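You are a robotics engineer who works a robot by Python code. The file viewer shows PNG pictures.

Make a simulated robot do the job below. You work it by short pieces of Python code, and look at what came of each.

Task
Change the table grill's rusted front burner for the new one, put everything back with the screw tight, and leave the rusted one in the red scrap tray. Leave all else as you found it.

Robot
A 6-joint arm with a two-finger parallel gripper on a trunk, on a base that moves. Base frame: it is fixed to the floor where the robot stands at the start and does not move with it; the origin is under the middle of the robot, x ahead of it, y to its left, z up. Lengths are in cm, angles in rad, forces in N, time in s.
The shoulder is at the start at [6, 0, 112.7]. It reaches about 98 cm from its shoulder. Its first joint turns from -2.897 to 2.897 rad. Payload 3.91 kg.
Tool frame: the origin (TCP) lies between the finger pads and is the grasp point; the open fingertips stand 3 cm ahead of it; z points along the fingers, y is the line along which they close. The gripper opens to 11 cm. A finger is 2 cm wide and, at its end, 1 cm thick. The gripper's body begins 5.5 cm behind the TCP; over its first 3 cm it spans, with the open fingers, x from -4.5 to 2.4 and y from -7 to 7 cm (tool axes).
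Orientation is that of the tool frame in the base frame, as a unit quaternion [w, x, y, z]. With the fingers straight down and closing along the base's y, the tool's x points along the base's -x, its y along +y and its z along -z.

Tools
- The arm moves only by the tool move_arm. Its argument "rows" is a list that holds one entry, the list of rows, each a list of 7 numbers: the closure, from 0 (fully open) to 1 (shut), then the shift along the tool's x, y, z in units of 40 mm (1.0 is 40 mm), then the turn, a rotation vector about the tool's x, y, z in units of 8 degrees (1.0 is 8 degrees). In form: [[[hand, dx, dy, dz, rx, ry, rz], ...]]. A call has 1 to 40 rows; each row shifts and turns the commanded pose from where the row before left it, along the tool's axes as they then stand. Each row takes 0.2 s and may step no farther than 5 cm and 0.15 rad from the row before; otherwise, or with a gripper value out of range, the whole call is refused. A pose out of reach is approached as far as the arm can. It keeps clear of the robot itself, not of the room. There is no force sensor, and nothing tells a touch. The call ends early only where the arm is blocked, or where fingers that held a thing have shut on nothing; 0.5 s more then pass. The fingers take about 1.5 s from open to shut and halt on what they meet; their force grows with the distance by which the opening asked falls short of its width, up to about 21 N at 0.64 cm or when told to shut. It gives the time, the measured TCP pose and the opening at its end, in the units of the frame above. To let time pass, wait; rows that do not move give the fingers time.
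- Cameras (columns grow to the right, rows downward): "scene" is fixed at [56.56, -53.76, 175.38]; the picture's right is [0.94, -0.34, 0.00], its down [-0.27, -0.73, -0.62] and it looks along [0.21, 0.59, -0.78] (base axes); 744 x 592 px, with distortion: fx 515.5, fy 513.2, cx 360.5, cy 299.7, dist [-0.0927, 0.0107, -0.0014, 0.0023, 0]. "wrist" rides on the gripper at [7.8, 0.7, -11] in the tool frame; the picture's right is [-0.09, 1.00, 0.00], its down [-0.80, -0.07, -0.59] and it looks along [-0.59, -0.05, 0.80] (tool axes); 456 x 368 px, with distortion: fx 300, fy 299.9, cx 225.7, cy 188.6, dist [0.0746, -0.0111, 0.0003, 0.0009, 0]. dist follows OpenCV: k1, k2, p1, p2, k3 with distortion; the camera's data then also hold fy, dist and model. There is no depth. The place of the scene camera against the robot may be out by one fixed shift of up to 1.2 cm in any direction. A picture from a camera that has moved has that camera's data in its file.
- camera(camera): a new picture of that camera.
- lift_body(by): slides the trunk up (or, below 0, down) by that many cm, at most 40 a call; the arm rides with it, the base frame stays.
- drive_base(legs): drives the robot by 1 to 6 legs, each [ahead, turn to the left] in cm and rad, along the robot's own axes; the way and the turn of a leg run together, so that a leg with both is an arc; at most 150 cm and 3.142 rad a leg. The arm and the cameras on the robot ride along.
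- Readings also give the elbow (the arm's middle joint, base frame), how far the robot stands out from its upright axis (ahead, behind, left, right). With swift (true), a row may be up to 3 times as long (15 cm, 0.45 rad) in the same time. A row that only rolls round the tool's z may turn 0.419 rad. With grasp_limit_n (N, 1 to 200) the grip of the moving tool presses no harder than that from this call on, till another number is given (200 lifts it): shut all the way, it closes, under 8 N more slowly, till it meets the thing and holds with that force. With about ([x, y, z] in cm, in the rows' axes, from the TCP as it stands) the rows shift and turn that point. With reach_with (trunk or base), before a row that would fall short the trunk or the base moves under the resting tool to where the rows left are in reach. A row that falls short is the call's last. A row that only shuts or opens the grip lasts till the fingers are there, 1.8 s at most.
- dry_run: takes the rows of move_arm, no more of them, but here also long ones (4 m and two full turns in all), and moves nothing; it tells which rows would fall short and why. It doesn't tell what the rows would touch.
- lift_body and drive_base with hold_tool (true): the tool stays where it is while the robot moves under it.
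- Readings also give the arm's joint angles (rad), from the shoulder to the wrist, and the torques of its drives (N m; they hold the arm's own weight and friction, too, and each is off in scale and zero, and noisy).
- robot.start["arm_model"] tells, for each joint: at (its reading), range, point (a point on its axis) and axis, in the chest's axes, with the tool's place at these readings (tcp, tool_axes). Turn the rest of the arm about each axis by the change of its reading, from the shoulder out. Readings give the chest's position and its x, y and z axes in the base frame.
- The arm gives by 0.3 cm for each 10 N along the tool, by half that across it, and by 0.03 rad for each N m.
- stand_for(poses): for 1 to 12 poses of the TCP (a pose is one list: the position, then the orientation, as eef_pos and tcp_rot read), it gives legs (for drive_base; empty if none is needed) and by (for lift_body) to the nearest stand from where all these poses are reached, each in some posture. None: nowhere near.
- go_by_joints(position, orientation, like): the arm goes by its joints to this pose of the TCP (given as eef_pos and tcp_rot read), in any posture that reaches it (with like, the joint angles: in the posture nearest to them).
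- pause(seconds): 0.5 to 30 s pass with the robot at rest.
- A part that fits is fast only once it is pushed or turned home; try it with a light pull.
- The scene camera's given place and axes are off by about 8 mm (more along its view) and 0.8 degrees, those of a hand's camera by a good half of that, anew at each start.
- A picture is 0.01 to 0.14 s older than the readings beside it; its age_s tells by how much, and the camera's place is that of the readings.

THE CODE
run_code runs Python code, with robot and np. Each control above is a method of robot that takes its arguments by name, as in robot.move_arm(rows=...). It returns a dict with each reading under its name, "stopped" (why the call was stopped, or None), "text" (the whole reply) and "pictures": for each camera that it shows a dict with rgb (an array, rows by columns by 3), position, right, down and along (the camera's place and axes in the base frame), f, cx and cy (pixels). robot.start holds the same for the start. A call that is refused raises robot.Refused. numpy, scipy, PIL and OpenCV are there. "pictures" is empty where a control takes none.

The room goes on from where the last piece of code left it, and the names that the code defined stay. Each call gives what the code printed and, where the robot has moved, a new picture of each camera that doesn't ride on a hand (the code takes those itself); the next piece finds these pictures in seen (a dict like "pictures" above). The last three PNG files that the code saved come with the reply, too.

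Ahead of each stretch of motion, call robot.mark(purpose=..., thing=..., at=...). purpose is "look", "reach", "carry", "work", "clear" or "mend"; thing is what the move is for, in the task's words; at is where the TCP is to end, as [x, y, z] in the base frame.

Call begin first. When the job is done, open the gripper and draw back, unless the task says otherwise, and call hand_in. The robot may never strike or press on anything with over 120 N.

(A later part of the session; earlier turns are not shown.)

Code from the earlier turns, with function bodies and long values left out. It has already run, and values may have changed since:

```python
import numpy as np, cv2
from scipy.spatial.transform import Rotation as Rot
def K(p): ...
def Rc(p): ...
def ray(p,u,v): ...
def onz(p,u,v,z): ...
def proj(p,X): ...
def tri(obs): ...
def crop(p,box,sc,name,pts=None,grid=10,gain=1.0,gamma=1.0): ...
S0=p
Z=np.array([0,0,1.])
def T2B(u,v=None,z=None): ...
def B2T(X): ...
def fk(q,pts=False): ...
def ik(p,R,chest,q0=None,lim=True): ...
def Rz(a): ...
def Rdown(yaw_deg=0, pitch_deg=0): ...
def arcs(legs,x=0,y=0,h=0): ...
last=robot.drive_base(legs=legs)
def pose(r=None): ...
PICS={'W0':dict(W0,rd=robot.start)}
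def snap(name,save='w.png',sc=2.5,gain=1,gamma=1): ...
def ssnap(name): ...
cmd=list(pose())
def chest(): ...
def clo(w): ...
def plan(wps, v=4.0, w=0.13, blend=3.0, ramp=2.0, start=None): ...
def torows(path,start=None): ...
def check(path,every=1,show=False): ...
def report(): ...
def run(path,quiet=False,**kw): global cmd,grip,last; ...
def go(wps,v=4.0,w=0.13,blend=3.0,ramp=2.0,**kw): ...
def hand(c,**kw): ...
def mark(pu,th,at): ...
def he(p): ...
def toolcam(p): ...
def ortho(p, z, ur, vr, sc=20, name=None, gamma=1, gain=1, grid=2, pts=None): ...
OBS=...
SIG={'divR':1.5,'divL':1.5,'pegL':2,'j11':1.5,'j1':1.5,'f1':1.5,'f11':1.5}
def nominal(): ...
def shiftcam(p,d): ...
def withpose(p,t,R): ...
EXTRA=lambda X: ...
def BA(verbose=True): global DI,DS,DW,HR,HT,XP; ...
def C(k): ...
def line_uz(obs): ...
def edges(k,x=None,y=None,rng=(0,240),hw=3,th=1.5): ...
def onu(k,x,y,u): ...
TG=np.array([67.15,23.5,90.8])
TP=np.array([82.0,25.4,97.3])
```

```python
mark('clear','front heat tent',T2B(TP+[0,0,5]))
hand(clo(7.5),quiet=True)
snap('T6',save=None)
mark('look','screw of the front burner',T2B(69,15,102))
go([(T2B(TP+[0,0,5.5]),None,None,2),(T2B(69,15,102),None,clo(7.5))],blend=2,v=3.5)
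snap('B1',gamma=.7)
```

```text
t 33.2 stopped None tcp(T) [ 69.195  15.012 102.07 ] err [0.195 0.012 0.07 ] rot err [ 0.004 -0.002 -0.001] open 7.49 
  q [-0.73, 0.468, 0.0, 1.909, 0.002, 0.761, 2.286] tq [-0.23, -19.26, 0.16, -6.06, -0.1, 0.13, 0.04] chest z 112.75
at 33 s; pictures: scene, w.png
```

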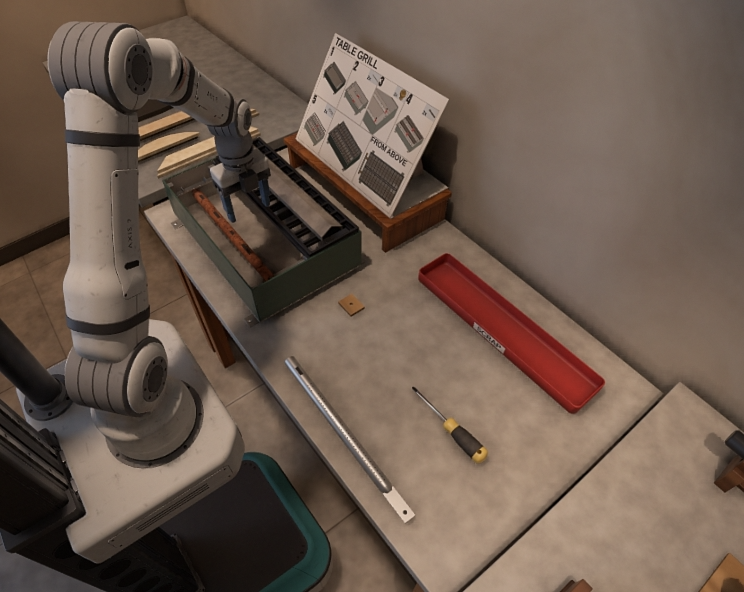

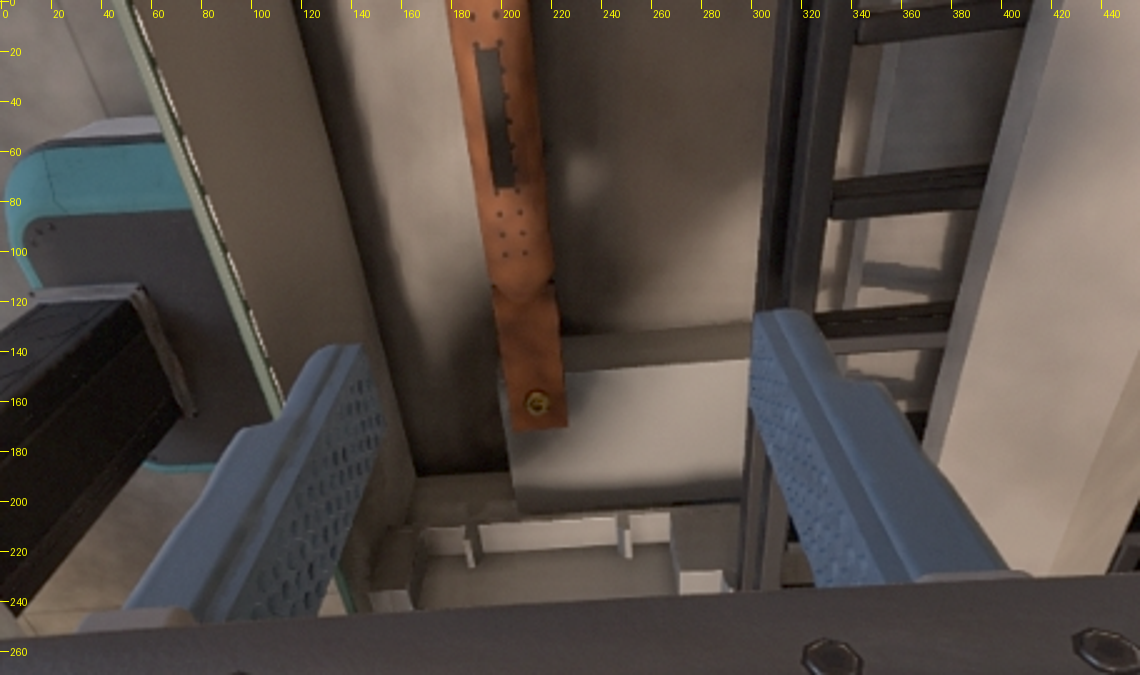

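```python
mark('look','screw of the front burner',T2B(68,1.5,98.5))
go([(T2B(68,1.5,98.5),None,clo(6))],v=3.5)
snap('B2',gamma=.7)
crop(PICS['B1'],(185,130,245,190),14,'a.png',gamma=.7,gain=1.3,grid=5)
x,y=proj(C('B2'),onz(C('B1'),214.5,161,85))[0].astype(int);print(x,y)
crop(PICS['B2'],(x-35,y-35,x+35,y+35),14,'b.png',gamma=.7,gain=1.3,grid=5)
```

```text
t 34.7 stopped None tcp(T) [67.934  1.517 98.65 ] err [-0.066  0.017  0.15 ] rot err [0.001 0.006 0.001] open 6.1 
  q [-0.499, 0.379, 0.0, 2.206, 0.005, 0.56, 2.051] tq [-0.57, -16.17, 0.48, -4.97, -0.15, 0.17, 0.01] chest z 112.75
210 18
at 35 s; pictures: scene, w.png, a.png, b.png
```

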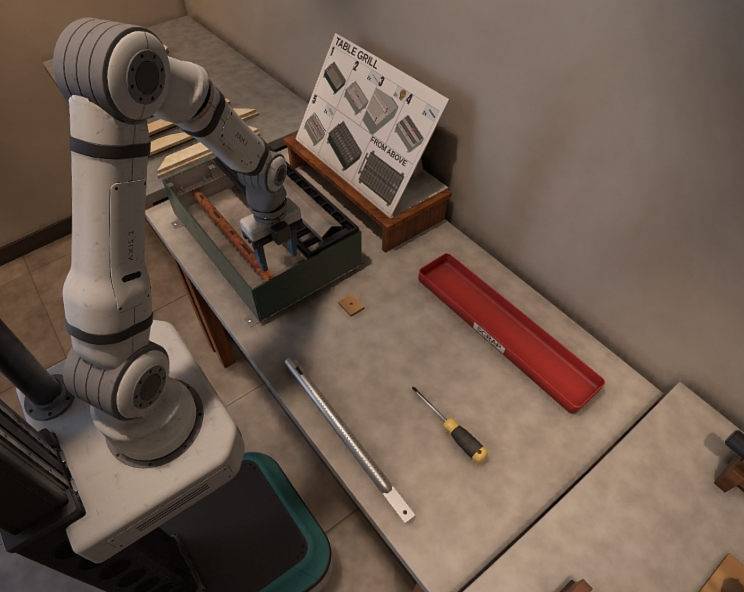

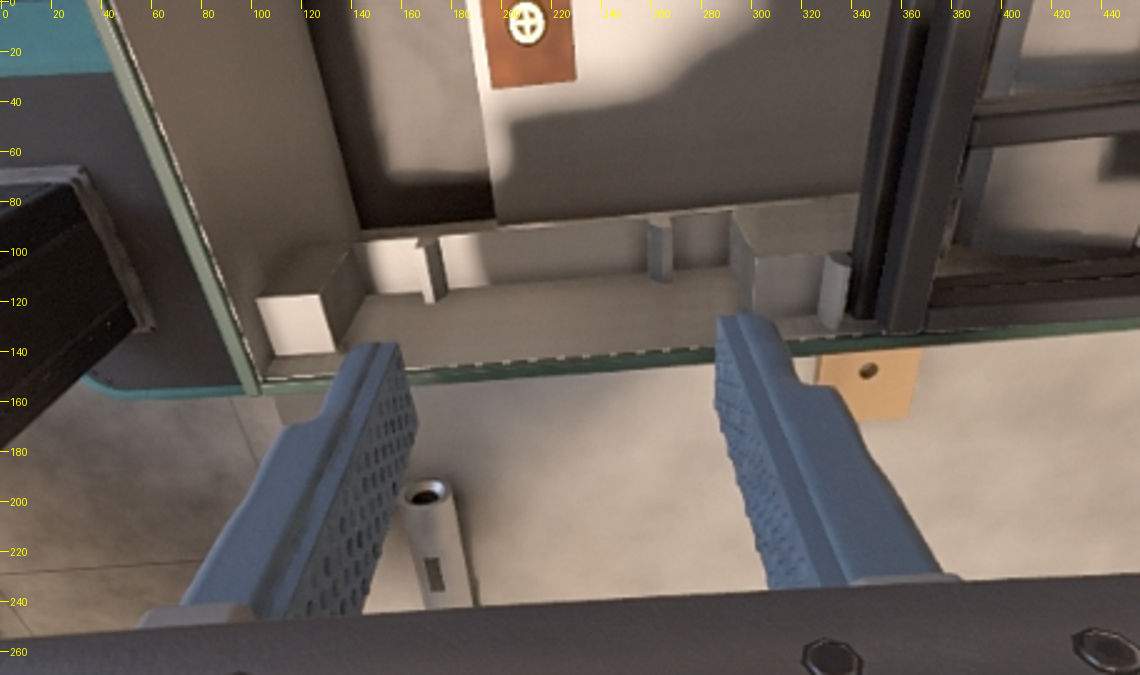

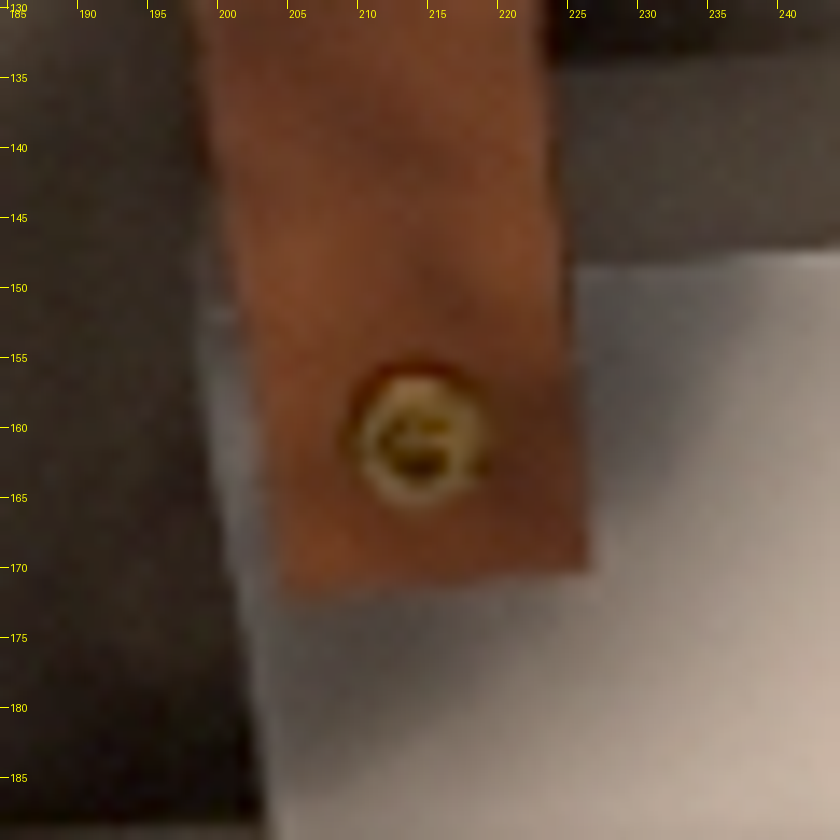

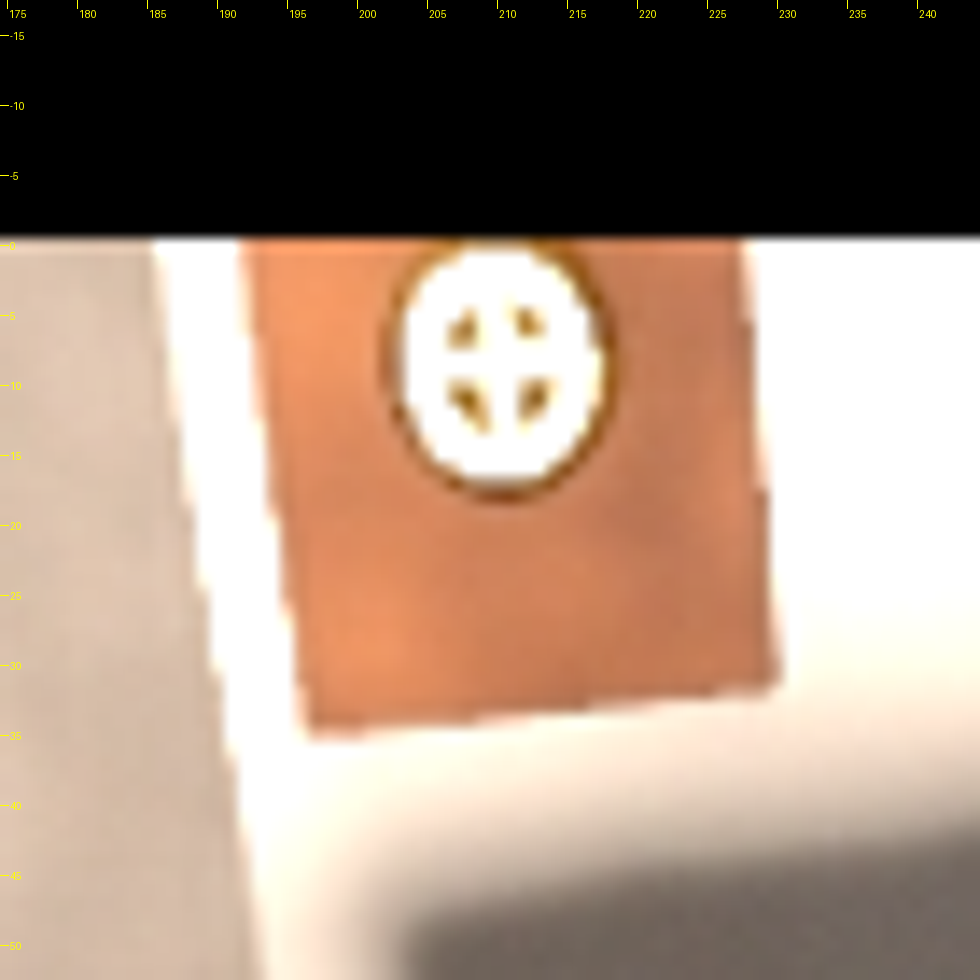

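```python
crop(PICS['B1'],(135,190,305,250),8,'a.png',gamma=.7,grid=5)
crop(PICS['B2'],(90,80,200,250),7,'b.png',gamma=.7,grid=5)
crop(PICS['B2'],(250,75,380,180),9,'c.png',gamma=.7,grid=5)
```

```text
at 35 s; pictures: a.png, b.png, c.png
```

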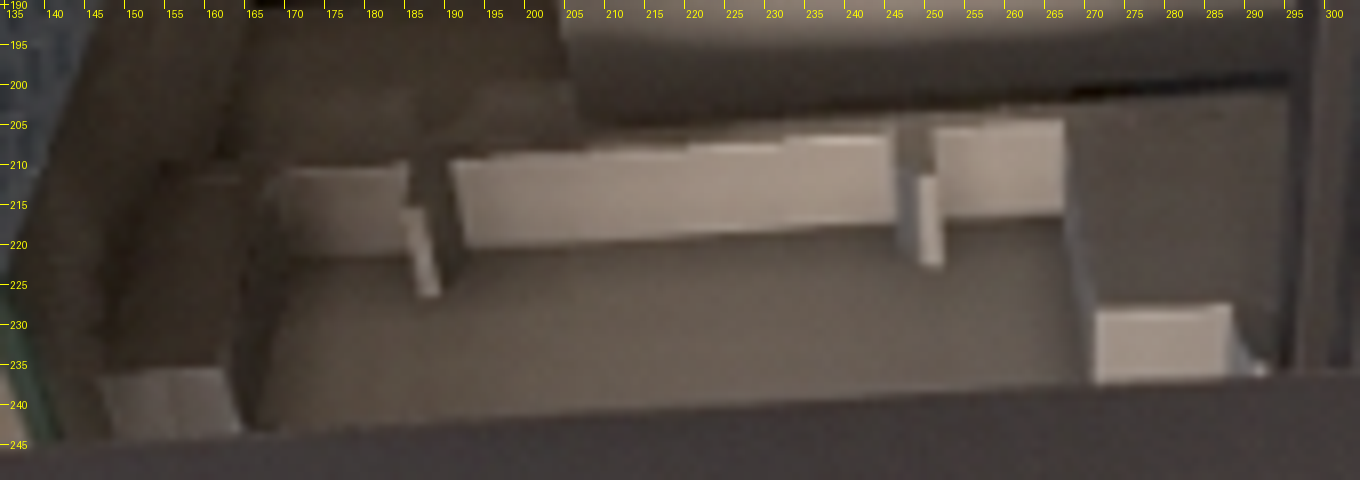

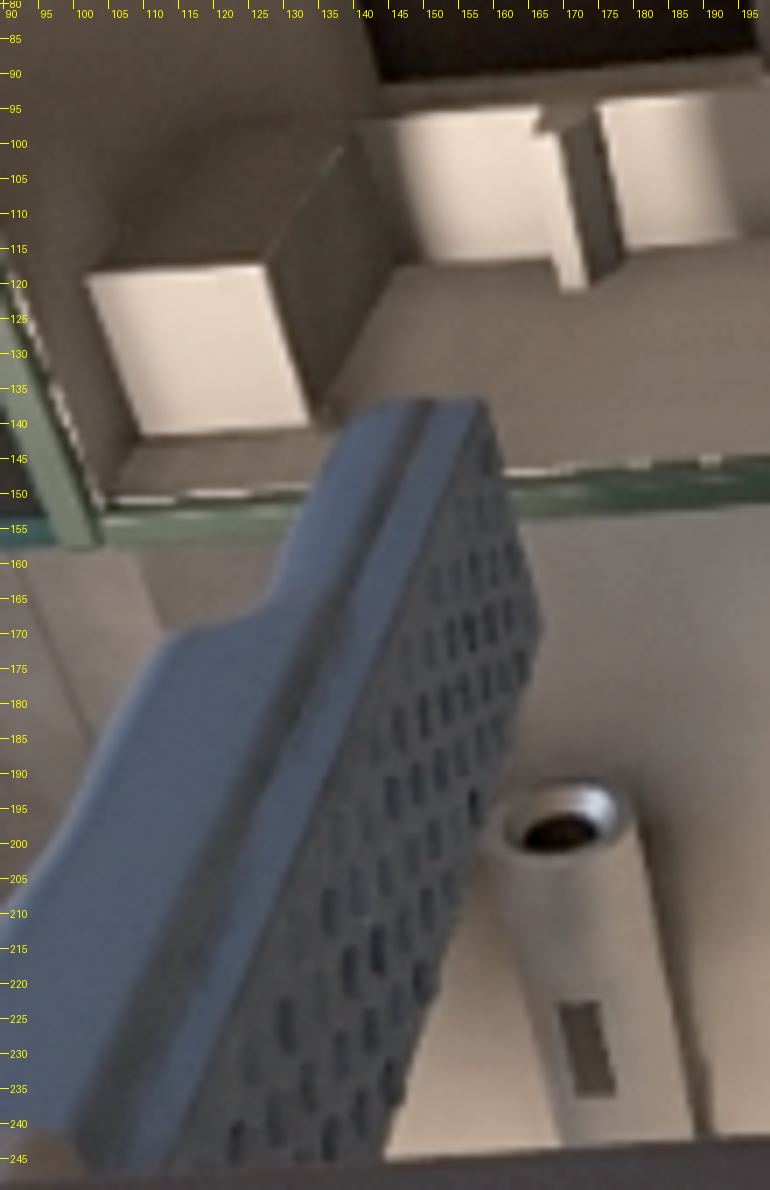

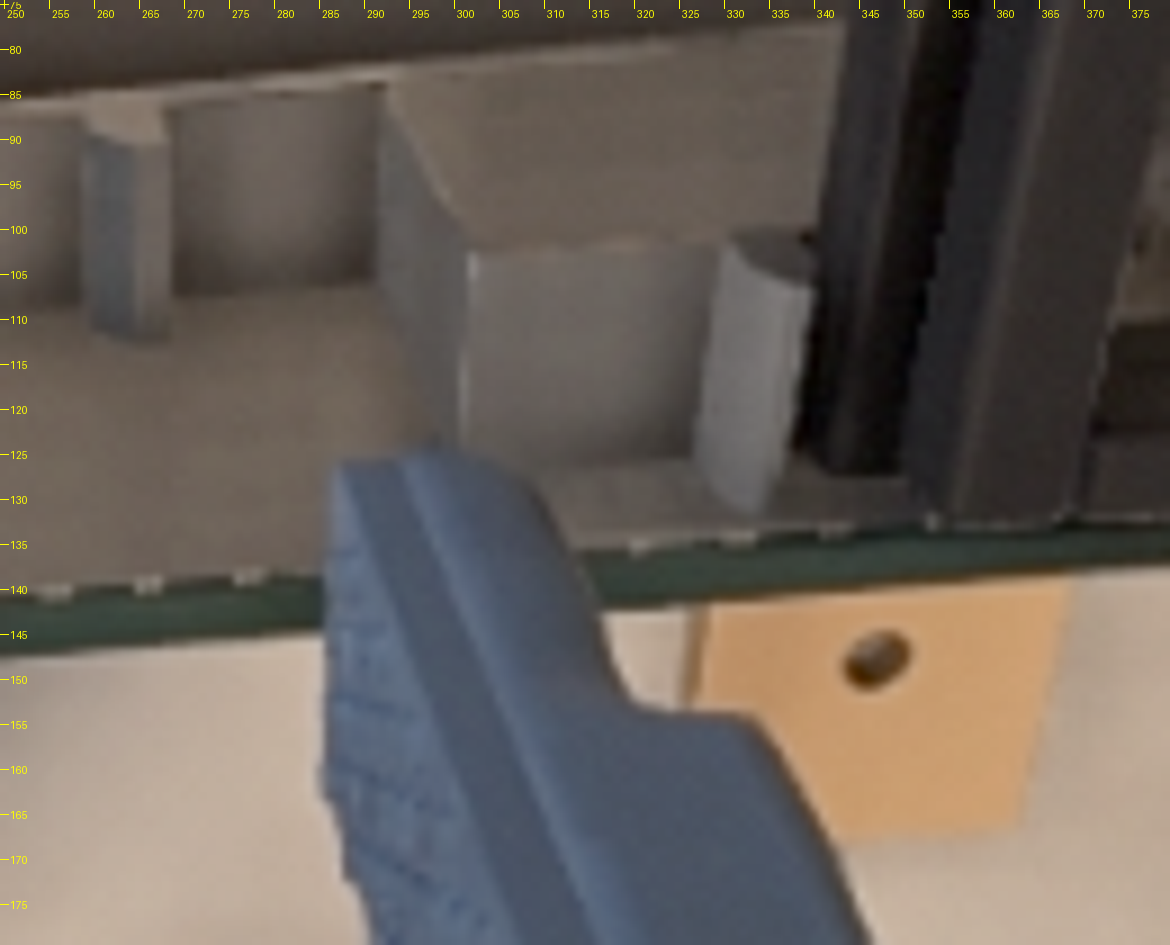

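```python
OBS['blkH']['B2']=(347.0,147.9);OBS['blkBR']['B2']=(362.8,166.6);OBS['slot']['B2']=(173.4,229.4)
OBS['screw']={'B1':(214.3,161.2),'B2':(210.0,8.4)}
OBS['tabF']={'B1':(204.6,171.9),'B2':(196.4,35.3)}
OBS['tabB']={'B1':(226.8,170.2),'B2':(230.3,32.0)}
OBS['pegF']={'B1':(162.3,235.2),'B2':(127.4,117.2)}
OBS['pegF2']={'B1':(146.8,236.6),'B2':(101.6,118.7)}
OBS['pegB']={'B1':(271.4,228.2),'B2':(301.6,102.3),'G1':(30.0,165.0)}
OBS['gdF']={'B1':(186.0,215.4),'B2':(167.4,98.5)}
OBS['gdF2']={'B1':(188.3,226.5),'B2':(171.5,121.1)}
OBS['gdB']={'B1':(250.4,211.3),'B2':(266.3,90.1)}
OBS['gdB2']={'B1':(251.1,222.7),'B2':(266.5,112.6),'G1':(19.6,140.1)}
OBS['divR']['B2']=(337.6,106.0)
OBS['rimFR']={'S':(251.5,289.7),'B2':(99.3,158.3)};SIG['rimFR']=1.5
for n in ('j11','pegL'): OBS.pop(n)
BA()
```

```text
B1 {} [ 0.004  0.001  0.    -0.     0.     0.   ]
B2 {} [-0.005  0.007  0.01   0.    -0.001 -0.   ]
G1 {} [0.01  0.004 0.011 0.    0.    0.001]
W0 {} [-0.015  0.013 -0.01  -0.001 -0.001  0.   ]
W1 {} [ 0.006 -0.002 -0.011 -0.001  0.    -0.001]
S {'f2': [-0.6, 0.4]} None
fingers [-0.006 -0.293 -0.031 -0.036 -0.112 -0.908  0.076  0.129] 0.2549607599564915
DW [ 0.143 -0.001  0.247 -0.004 -0.001 -0.003] [0.059 0.088 0.195 0.004 0.003 0.003] 
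DS [-0.282  0.278  0.158  0.001 -0.008 -0.005] [0.546 0.544 0.499 0.005 0.005 0.003] cost 7.16628636839162
rivet [58.8   2.89 80.73] [0.09 0.11 0.22]
slot [ 60.15 -16.29  83.01] [0.1  0.12 0.26]
blkFL [77.92 -5.03 81.31] [0.13 0.14 0.37]
blkFR [78.02 -9.88 81.1 ] [0.17 0.19 0.47]
blkBR [81.97 -9.86 81.33] [0.11 0.11 0.3 ]
blkBL [81.85 -4.94 81.32] [0.2  0.26 0.53]
blkH [79.94 -7.42 81.3 ] [0.1  0.11 0.29]
sdtip [ 77.23 -32.48  80.99] [0.17 0.16 0.35]
sdblk [ 77.08 -33.97  81.49] [0.17 0.16 0.34]
lab1 [ 97.58 -29.24  83.57] [0.28 0.17 0.4 ]
lab2 [ 97.65 -29.3   81.39] [0.28 0.18 0.41]
lab3 [ 97.92 -38.32  83.51] [0.29 0.19 0.38]
lab4 [ 98.   -38.34  81.3 ] [0.29 0.2  0.4 ]
shelf [96.92  1.15 80.78] [0.33 0.38 0.59]
divR [74.34  2.16 92.96] [0.08 0.09 0.22]
divL [73.9  45.03 92.89] [0.23 0.46 0.57]
j1 [72.93  4.83 93.06] [0.14 0.11 0.25]
f11 [60.88 42.14 92.83] [0.12 0.38 0.61]
f2 [61.28  8.39 92.92] [0.1  0.12 0.26]
screw [67.31  6.62 86.13] [0.07 0.09 0.25]
tabF [66.12  5.06 85.65] [0.07 0.1  0.27]
tabB [68.53  5.08 85.63] [0.07 0.1  0.27]
pegF [61.89  1.89 91.73] [0.08 0.13 0.26]
pegF2 [60.37  1.96 91.88] [0.09 0.14 0.25]
pegB [72.6   2.08 91.77] [0.08 0.1  0.24]
gdF [63.97  1.96 89.06] [0.07 0.13 0.27]
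gdF2 [63.93  0.28 88.99] [0.07 0.15 0.28]
gdB [70.75  2.05 89.1 ] [0.08 0.11 0.27]
gdB2 [70.77  0.48 89.16] [0.08 0.11 0.25]
rimFR [60.13  0.1  93.47] [0.09 0.13 0.23]
at 35 s; pictures: none, as the robot has not moved
```

```python
ortho(C('S'),82,(73,81),(-55,-30),48,'a.png',gamma=.7,grid=1)
ortho(C('W1'),82,(73,81),(-55,-30),48,'b.png',gamma=.7,grid=1)
ortho(C('S'),81.6,(50,120),(-80,5),14,'c.png',gamma=.8,grid=5)
```

```text
at 35 s; pictures: a.png, b.png, c.png
```

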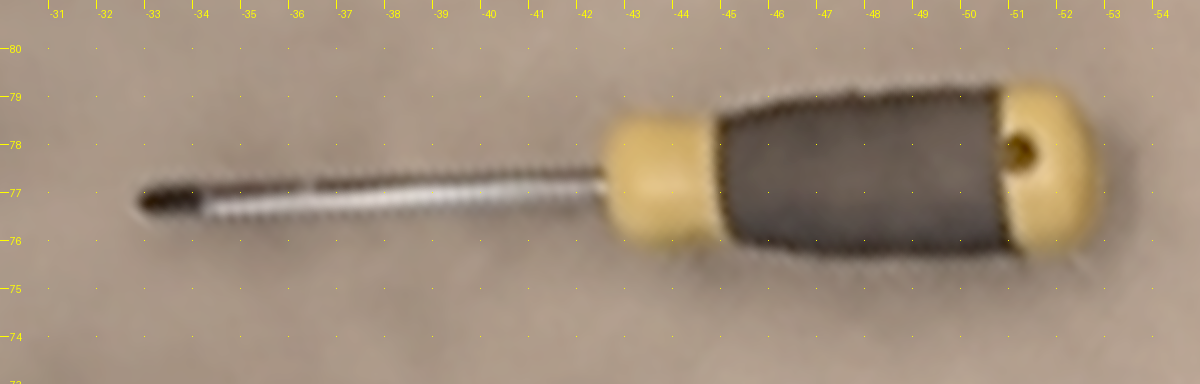

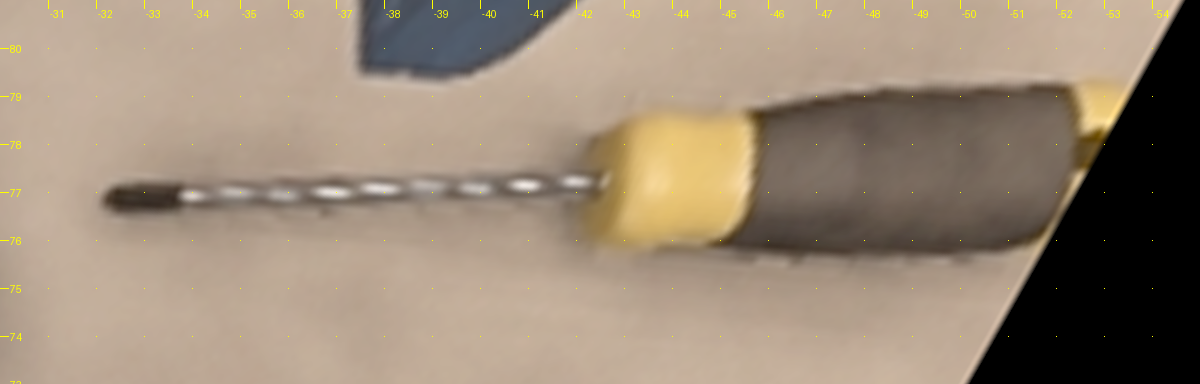

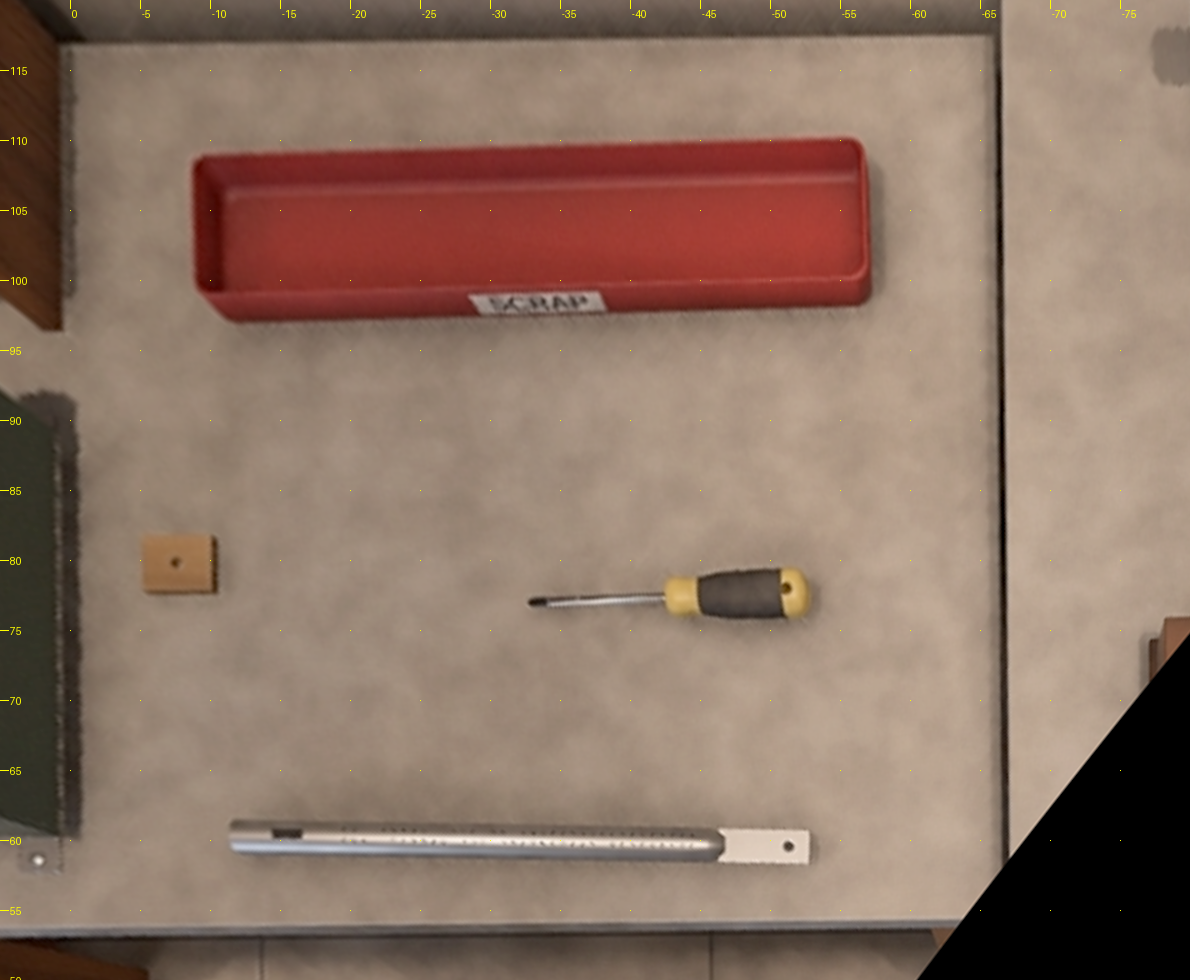

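```python
crop(S0,(520,540,640,592),8,'a.png',gamma=.7)
def Ry(a): return Rot.from_rotvec([0,np.radians(a),0]).as_matrix()
SCR=np.array([67.31,6.62,86.13])
tip=np.array([5.0,0,16.6]);al=20
cp,cR=chest()
for cz in (112.7,102,98):
    ch=(np.r_[cp[:2],cz],cR);print('chest',cz)
    for n,pp,R in [('new',(60,-30,83.8),Rdown(-90)),('newhi',(60,-30,90),Rdown(-90)),('tray',(102.5,-31,84),Rdown(-90)),('sd',(77.4,-50.3,83),Rdown(-89,68)),('sdhi',(77.4,-50.3,89),Rdown(-89,68)),('tent',TP+[0,0,5],Rdown(-90))]:
        q,e=ik(T2B(pp),R,ch);print('  ',n,q,round(e,2))
    q=None
    for yaw in range(-120,241,30):
        R=Rdown(yaw,-al);q,e=ik(T2B(SCR)-R@tip,R,ch,q if q is not None else np.array(last['joint angles']),lim=False);print('    ',yaw,q)
```

```text
chest 112.7
   new [ 0.398  0.681  0.     2.499  0.002 -0.038  1.167] 0.0
   newhi [ 0.398  0.472  0.     2.529 -0.     0.14   1.169] 0.0
   tray [ 0.177  1.237  0.     0.933 -0.     0.972  1.39 ] 0.0
   sd [0.837 1.432 0.    0.936 0.67  1.795 0.487] 0.0
   sdhi [0.837 1.3   0.    1.043 0.674 1.815 0.503] 0.0
   tent [-0.719  0.825  0.     1.242 -0.     1.075  2.286] 0.0
     -120 [-0.681  0.48   0.     1.885 -0.139  1.108  2.854]
     -90 [-0.75   0.436  0.     1.962 -0.302  1.007  2.513]
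     -60 [-0.794  0.368  0.     2.078 -0.457  0.845  2.168]
     -30 [-0.794  0.291  0.     2.205 -0.588  0.639  1.789]
     0 [-0.738  0.224  0.     2.308 -0.607  0.413  1.27 ]
     30 [-0.633  0.192  0.     2.356 -0.147  0.249  0.242]
     60 [-0.52   0.209  0.     2.331  0.54   0.343 -1.019]
     90 [-0.446  0.266  0.     2.243  0.615  0.565 -1.643]
     120 [-0.429  0.342  0.     2.12   0.504  0.781 -2.05 ]
     150 [-0.46   0.415  0.     1.997  0.354  0.959 -2.401]
     180 [-0.522  0.469  0.     1.905  0.193  1.082 -2.741]
     210 [-0.6    0.492  0.     1.864  0.027  1.134 -3.085]
     240 [-0.681  0.48   0.     1.885 -0.139  1.108 -3.429]
chest 102
   new [ 0.398  0.325  0.     2.529 -0.     0.287  1.169] 0.0
   newhi [ 0.398  0.14   0.     2.499 -0.     0.503  1.169] 0.0
   tray [ 0.177  1.074  0.     0.963 -0.     1.104  1.39 ] 0.0
   sd [0.837 1.207 0.    1.099 0.68  1.843 0.527] 0.0
   sdhi [0.837 1.101 0.    1.141 0.693 1.893 0.569] 0.0
   tent [-0.719  0.735  0.     1.109 -0.     1.298  2.286] 0.0
     -120 [-0.681  0.337  0.     1.774 -0.127  1.359  2.819]
     -90 [-0.75   0.285  0.     1.851 -0.267  1.258  2.432]
     -60 [-0.794  0.204  0.     1.965 -0.38   1.098  2.033]
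     -30 [-0.794  0.111  0.     2.086 -0.436  0.9    1.58 ]
     0 [-0.738  0.03   0.     2.184 -0.365  0.697  0.989]
     30 [-0.633 -0.009  0.     2.229 -0.066  0.576  0.155]
     60 [-0.52   0.011  0.     2.206  0.294  0.641 -0.743]
     90 [-0.446  0.082  0.     2.123  0.432  0.831 -1.406]
     120 [-0.429  0.174  0.     2.005  0.407  1.036 -1.892]
     150 [-0.46   0.261  0.     1.886  0.308  1.211 -2.303]
     180 [-0.522  0.324  0.     1.794  0.175  1.333 -2.691]
     210 [-0.6    0.351  0.     1.754  0.025  1.385 -3.078]
     240 [-0.681  0.337  0.     1.774 -0.127  1.359 -3.464]
chest 98
   new [ 0.398  0.202  0.     2.514 -0.     0.426  1.169] 0.0
   newhi [ 0.398  0.037  0.     2.462 -0.     0.643  1.169] 0.0
   tray [ 0.177  1.027  0.     0.946 -0.     1.169  1.39 ] 0.0
   sd [0.837 1.135 0.    1.131 0.688 1.875 0.554] 0.0
   sdhi [0.837 1.038 0.    1.152 0.704 1.933 0.605] 0.0
   tent [-0.719  0.719  0.     1.029 -0.     1.393  2.286] 0.0
     -120 [-0.681  0.299  0.     1.714 -0.125  1.456  2.806]
     -90 [-0.75   0.245  0.     1.791 -0.26   1.356  2.405]
     -60 [-0.794  0.161  0.     1.903 -0.363  1.196  1.991]
     -30 [-0.794  0.064  0.     2.023 -0.404  1.001  1.525]
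     0 [-0.738 -0.02   0.     2.119 -0.324  0.805  0.932]
     30 [-0.633 -0.061  0.     2.163 -0.057  0.693  0.143]
     60 [-0.52  -0.039  0.     2.14   0.256  0.754 -0.693]
     90 [-0.446  0.034  0.     2.059  0.395  0.933 -1.348]
     120 [-0.429  0.13   0.     1.943  0.385  1.135 -1.846]
     150 [-0.46   0.22   0.     1.825  0.298  1.309 -2.271]
     180 [-0.522  0.286  0.     1.734  0.172  1.431 -2.674]
     210 [-0.6    0.314  0.     1.693  0.025  1.483 -3.075]
     240 [-0.681  0.299  0.     1.714 -0.125  1.456 -3.477]
at 35 s; pictures: a.png
```

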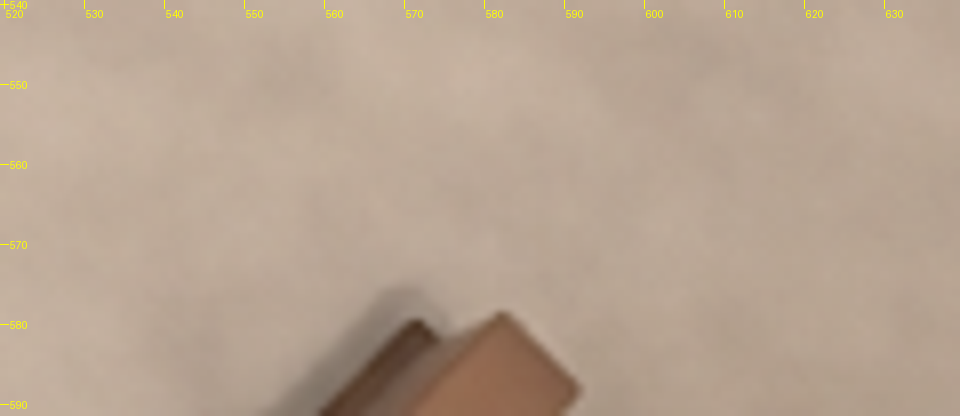

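```python
RSD=Rdown(-88.9,68)
path=plan([(T2B(77.4,-50.3,99.2),RSD,clo(7))],v=4.2);Q=check(path)
mark('reach','screwdriver',T2B(77.4,-50.3,83))
assert Q[:,5].min()>.3
run(path);snap('D0',save='a.png',gamma=.8)
def lift(by,**kw):
    global last,cmd
    z0=last['chest position'][2];last=robot.lift_body(by=by,**kw)
    if not kw.get('hold_tool'): cmd=[cmd[0]+Z*by,cmd[1]]
    report()
lift(-10.7)
snap('D1',gamma=.8)
```

```text
rows 15 maxerr 0.0 
 min [-0.468  0.342  0.     1.137  0.04   0.505  0.493] 
 max [0.837 1.111 0.    2.291 0.691 1.889 1.989] 
 step [0.153 0.106 0.    0.181 0.198 0.159 0.325]
t 38.1 stopped None tcp(T) [ 77.57  -50.439  99.27 ] err [ 0.17  -0.139  0.07 ] rot err [0.001 0.002 0.004] open 6.98 
  q [0.836, 1.115, 0.0, 1.122, 0.691, 1.897, 0.572] tq [0.71, -28.99, 0.61, -5.83, 0.39, 0.92, -0.04] chest z 112.75
t 40.0 stopped None tcp(T) [ 77.625 -50.331  88.56 ] err [ 0.225 -0.031  0.06 ] rot err [-0.     0.001  0.003] open 6.98 
  q [0.836, 1.114, 0.0, 1.126, 0.693, 1.897, 0.572] tq [0.35, -28.49, 0.54, -6.15, 0.4, 0.92, -0.01] chest z 102.05
at 40 s; pictures: scene, a.png, w.png
```

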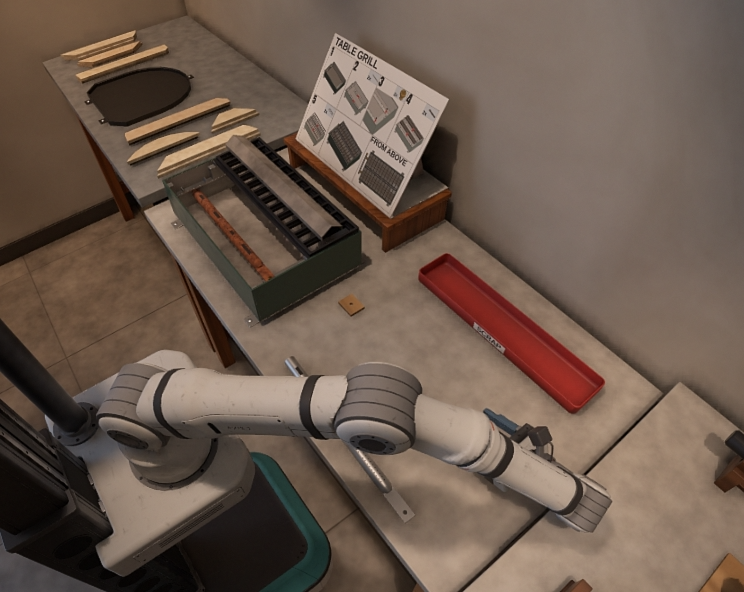

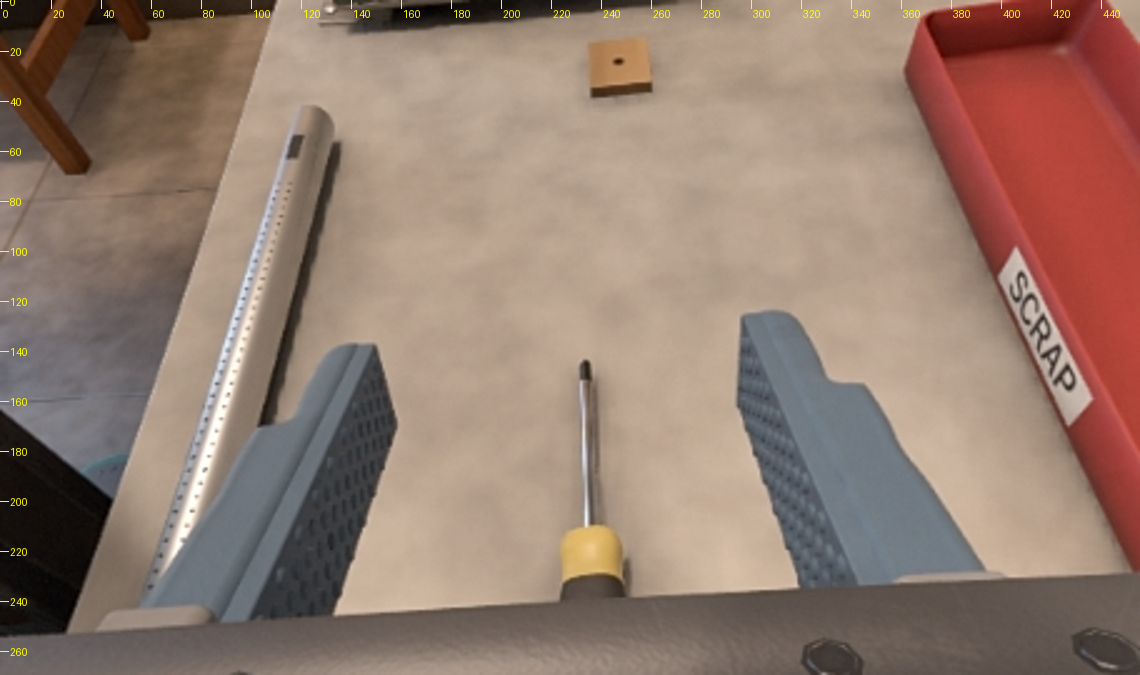

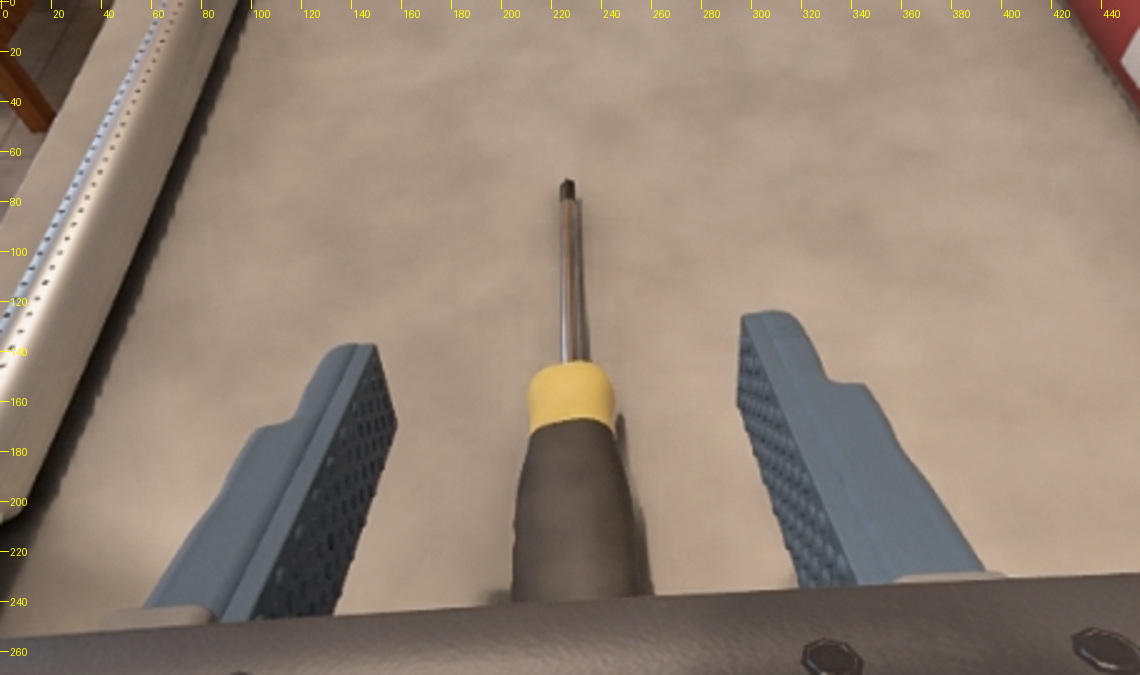

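```python
crop(PICS['D0'],(100,0,280,80),7,'a.png',gamma=.9,grid=5)
a=np.hstack([PICS['D0']['rgb'][130:240,210:260],PICS['D1']['rgb'][60:170,200:250]])
crop(a,(0,0,100,110),10,'b.png',grid=5)
crop(PICS['D0'],(385,85,450,180),10,'c.png',grid=5)
```

```text
at 40 s; pictures: a.png, b.png, c.png
```

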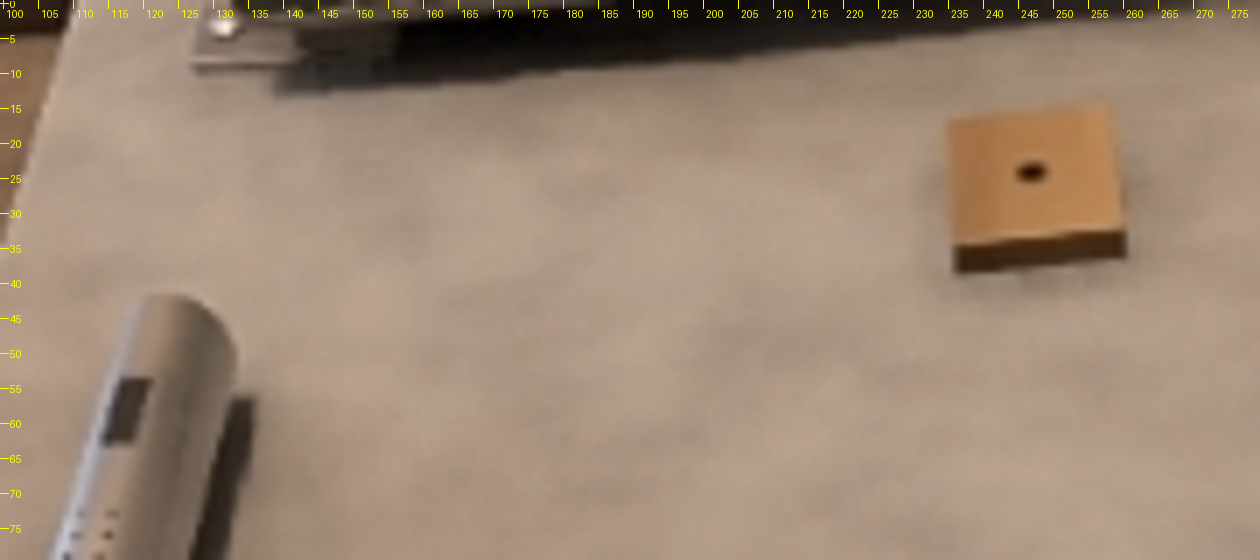

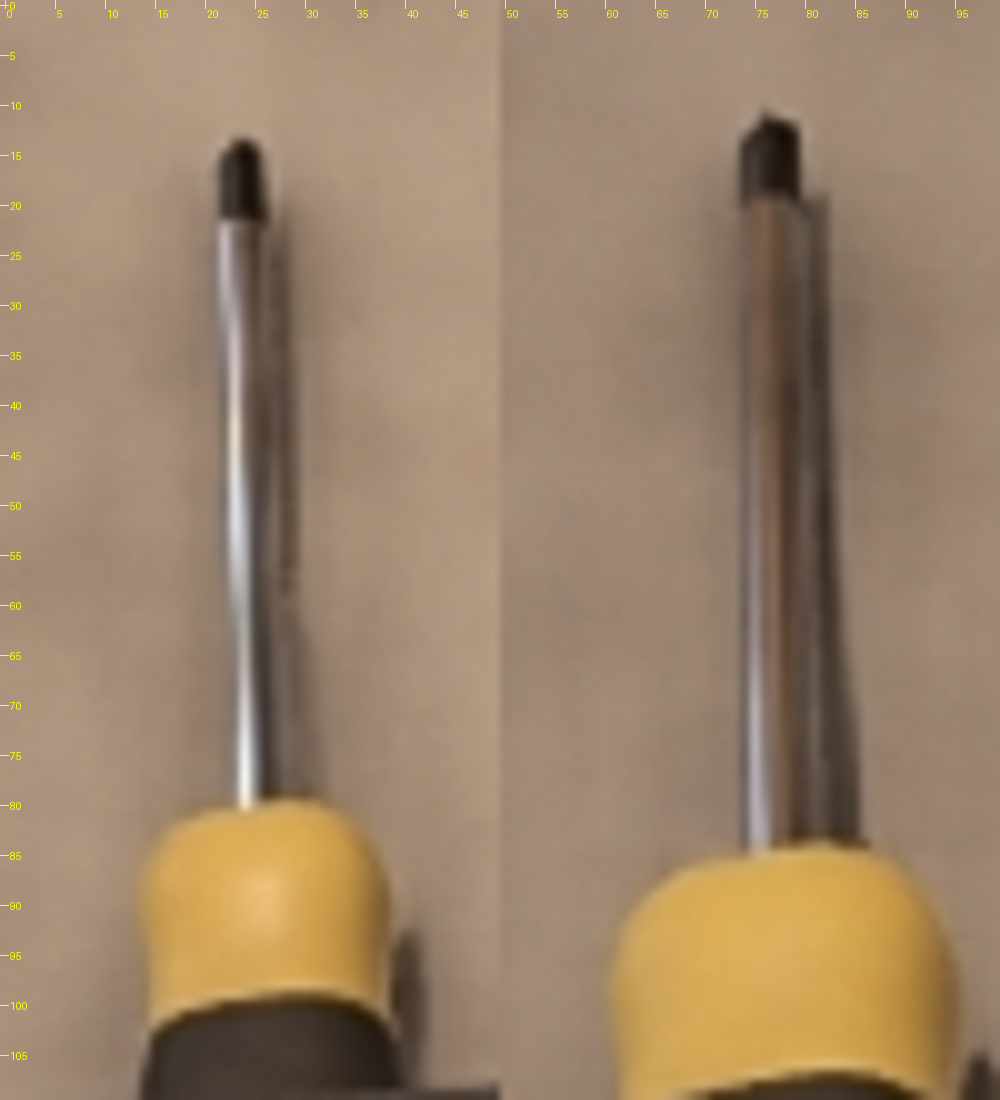

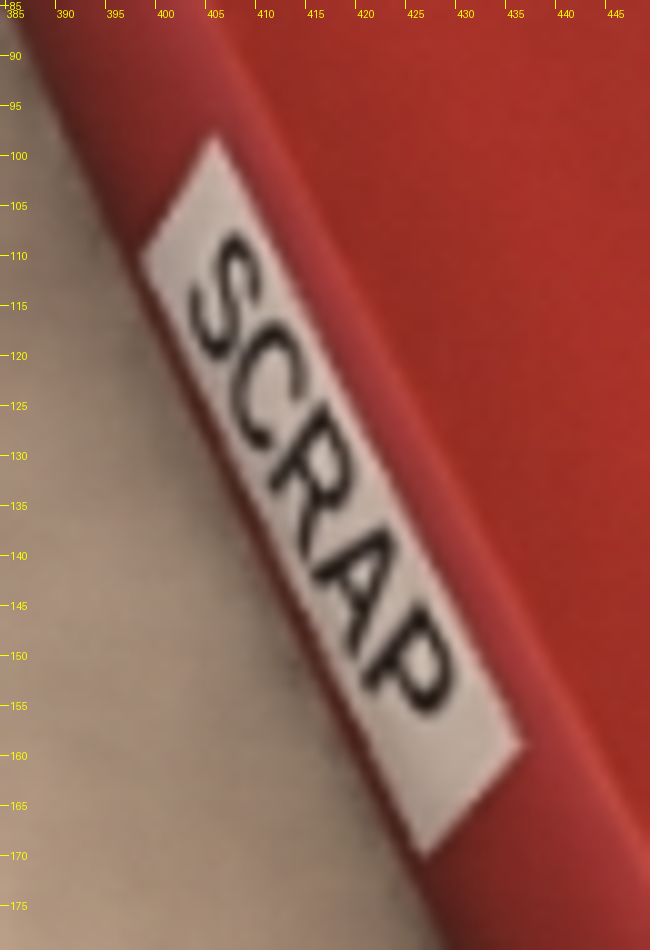

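```python
for n,uv in dict(blkH=(246.8,24.0),blkFL=(234.7,16.6),blkBL=(258.2,14.5),blkFR=(235.7,34.6),blkBR=(260.4,32.3),slot=(117.5,58.3),lab1=(406,97.4),lab2=(398.2,110.2),lab3=(437.2,159),lab4=(426.8,170.4),sdtip=(233.8,143.2),sdblk=(233.6,151.6)).items(): OBS[n]['D0']=uv
OBS['sdtip']['D1']=(226.6,71.8);OBS['sdblk']['D1']=(226.6,79.1);SIG['sdtip']=2
OBS['sdyel']={'D0':(236,228.8),'D1':(229,166.9),'W1':(46.3,128)};SIG['sdyel']=3
BA()
def onv(k,x,y,v):
    o,d=ray(C(k),x,y);o=B2T(o);d=B2T(d);return o+d*(v-o[1])/d[1]
print('table',onv('D0',235.9,38.6,B2T(XP['blkFR'])[1]),onv('D0',260.4,36.4,B2T(XP['blkBR'])[1]))
ortho(C('D1'),82,(73,81),(-55,-30),48,'a.png',gamma=.8,grid=1)
ortho(C('S'),82,(73,81),(-55,-30),48,'b.png',gamma=.7,grid=1)
```

```text
B1 {} [ 0.01   0.001 -0.005 -0.     0.     0.   ]
B2 {} [ 0.006 -0.013  0.014  0.001 -0.    -0.001]
D0 {} [-0.021 -0.008 -0.006  0.001 -0.001  0.001]
D1 {'sdyel': [-1.2, 0.3]} [-0.002 -0.006 -0.005  0.     0.     0.   ]
G1 {} [ 0.01  -0.003  0.006  0.     0.001  0.001]
W0 {} [-0.046  0.005 -0.017 -0.001 -0.001  0.   ]
W1 {'sdyel': [1.4, 4.6]} [-0.008  0.01   0.008 -0.002  0.    -0.003]
S {} None
fingers [ 0.112  0.283  0.044  0.928 -0.044 -0.435  0.217  0.975] 0.1910566003303921
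DW [ 0.148 -0.01   0.429 -0.001 -0.001 -0.004] [0.05  0.082 0.152 0.002 0.002 0.002] 
DS [-0.112  0.441  0.053  0.001 -0.009 -0.005] [0.512 0.483 0.352 0.004 0.004 0.002] cost 16.693897715867358
rivet [58.77  2.82 80.49] [0.08 0.09 0.15]
slot [ 60.15 -16.38  82.66] [0.08 0.09 0.12]
blkFL [77.98 -5.07 80.98] [0.08 0.11 0.14]
blkFR [78.05 -9.95 80.88] [0.08 0.11 0.14]
blkBR [82.07 -9.92 80.92] [0.08 0.09 0.12]
blkBL [81.99 -4.92 80.88] [0.09 0.13 0.15]
blkH [80.   -7.45 80.97] [0.08 0.09 0.12]
sdtip [ 77.26 -32.59  80.71] [0.09 0.13 0.14]
sdblk [ 77.23 -34.12  81.05] [0.07 0.1  0.11]
lab1 [ 97.83 -29.32  83.13] [0.11 0.13 0.14]
lab2 [ 97.75 -29.37  81.13] [0.11 0.13 0.15]
lab3 [ 98.12 -38.44  83.13] [0.12 0.13 0.15]
lab4 [ 98.1  -38.42  81.04] [0.12 0.13 0.16]
shelf [97.06  1.18 80.37] [0.28 0.35 0.45]
divR [74.37  2.12 92.71] [0.06 0.07 0.13]
divL [73.87 45.   92.71] [0.21 0.44 0.5 ]
j1 [72.97  4.79 92.81] [0.13 0.1  0.18]
f11 [60.88 42.17 92.59] [0.12 0.35 0.55]
f2 [61.29  8.33 92.68] [0.09 0.11 0.2 ]
screw [67.31  6.61 85.95] [0.06 0.09 0.22]
tabF [66.13  5.06 85.47] [0.06 0.1  0.23]
tabB [68.54  5.08 85.45] [0.06 0.09 0.23]
pegF [61.9   1.86 91.52] [0.07 0.13 0.21]
pegF2 [60.37  1.92 91.67] [0.08 0.13 0.21]
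pegB [72.61  2.06 91.56] [0.08 0.1  0.18]
gdF [63.98  1.94 88.86] [0.06 0.12 0.23]
gdF2 [63.94  0.26 88.78] [0.06 0.14 0.24]
gdB [70.76  2.04 88.9 ] [0.07 0.11 0.22]
gdB2 [70.78  0.47 88.95] [0.07 0.11 0.19]
rimFR [60.12  0.03 93.23] [0.09 0.12 0.18]
sdyel [ 77.32 -45.3   82.74] [0.12 0.16 0.24]
table [78.056 -9.948 80.218] [82.084 -9.923 80.197]
at 40 s; pictures: a.png, b.png
```

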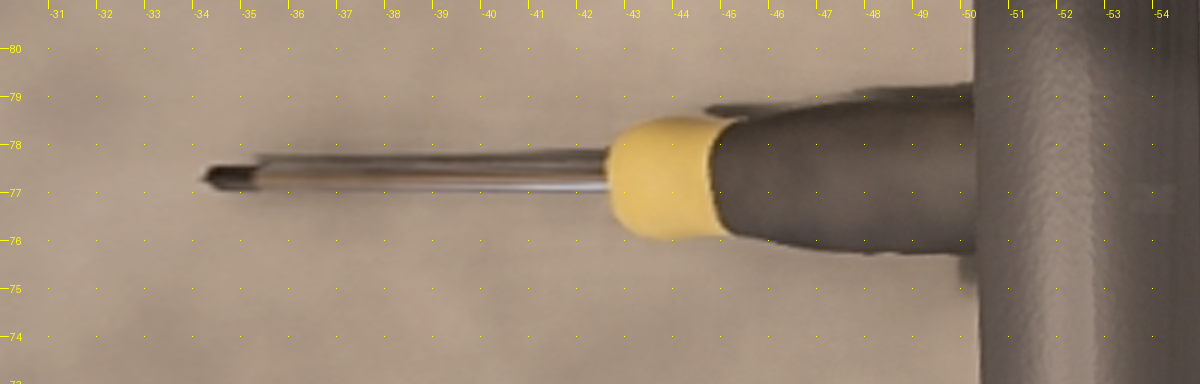

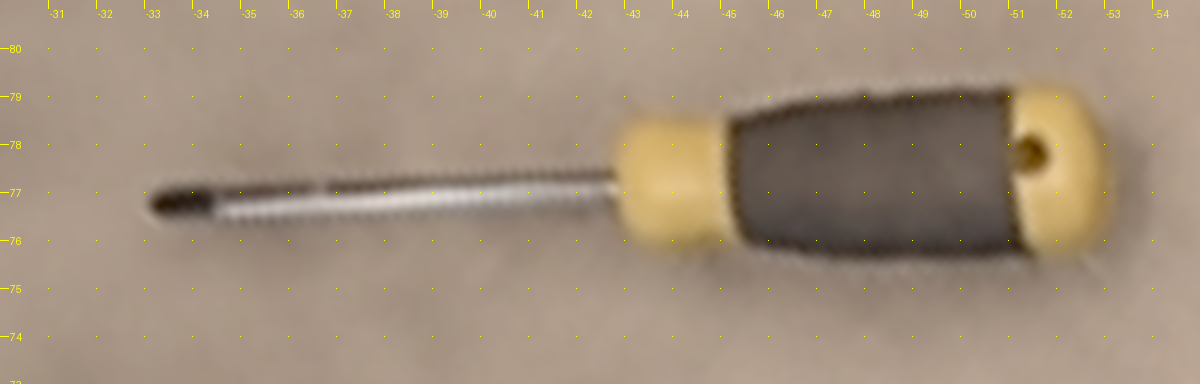

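```python
del OBS['sdyel']
RSD=Rdown(-89.7,68);SG=np.array([77.25,-50.5,82.6])
mark('reach','screwdriver',T2B(SG))
go([(T2B(SG),RSD,clo(5))],v=1.4)
snap('D2',save='a.png',gamma=.8)
hand(1.0,grasp_limit_n=200)
SG_meas=pose()
snap('D3',gamma=.8)
```

```text
t 41.9 stopped None tcp(T) [ 77.44  -50.451  83.29 ] err [0.19  0.049 0.69 ] rot err [-0.011 -0.011 -0.004] open 5.06 
  q [0.841, 1.208, 0.0, 1.089, 0.688, 1.838, 0.531] tq [3.38, -3.9, 0.3, 2.55, 0.09, -0.34, -0.04] chest z 102.01
t 42.6 stopped None tcp(T) [ 77.399 -50.449  83.27 ] err [0.149 0.051 0.67 ] rot err [-0.013 -0.01   0.002] open 3.3 
  q [0.841, 1.206, 0.0, 1.091, 0.686, 1.838, 0.529] tq [3.76, -9.61, 0.25, -0.1, -0.44, -0.29, 0.03] chest z 101.96
at 43 s; pictures: scene, a.png, w.png
```

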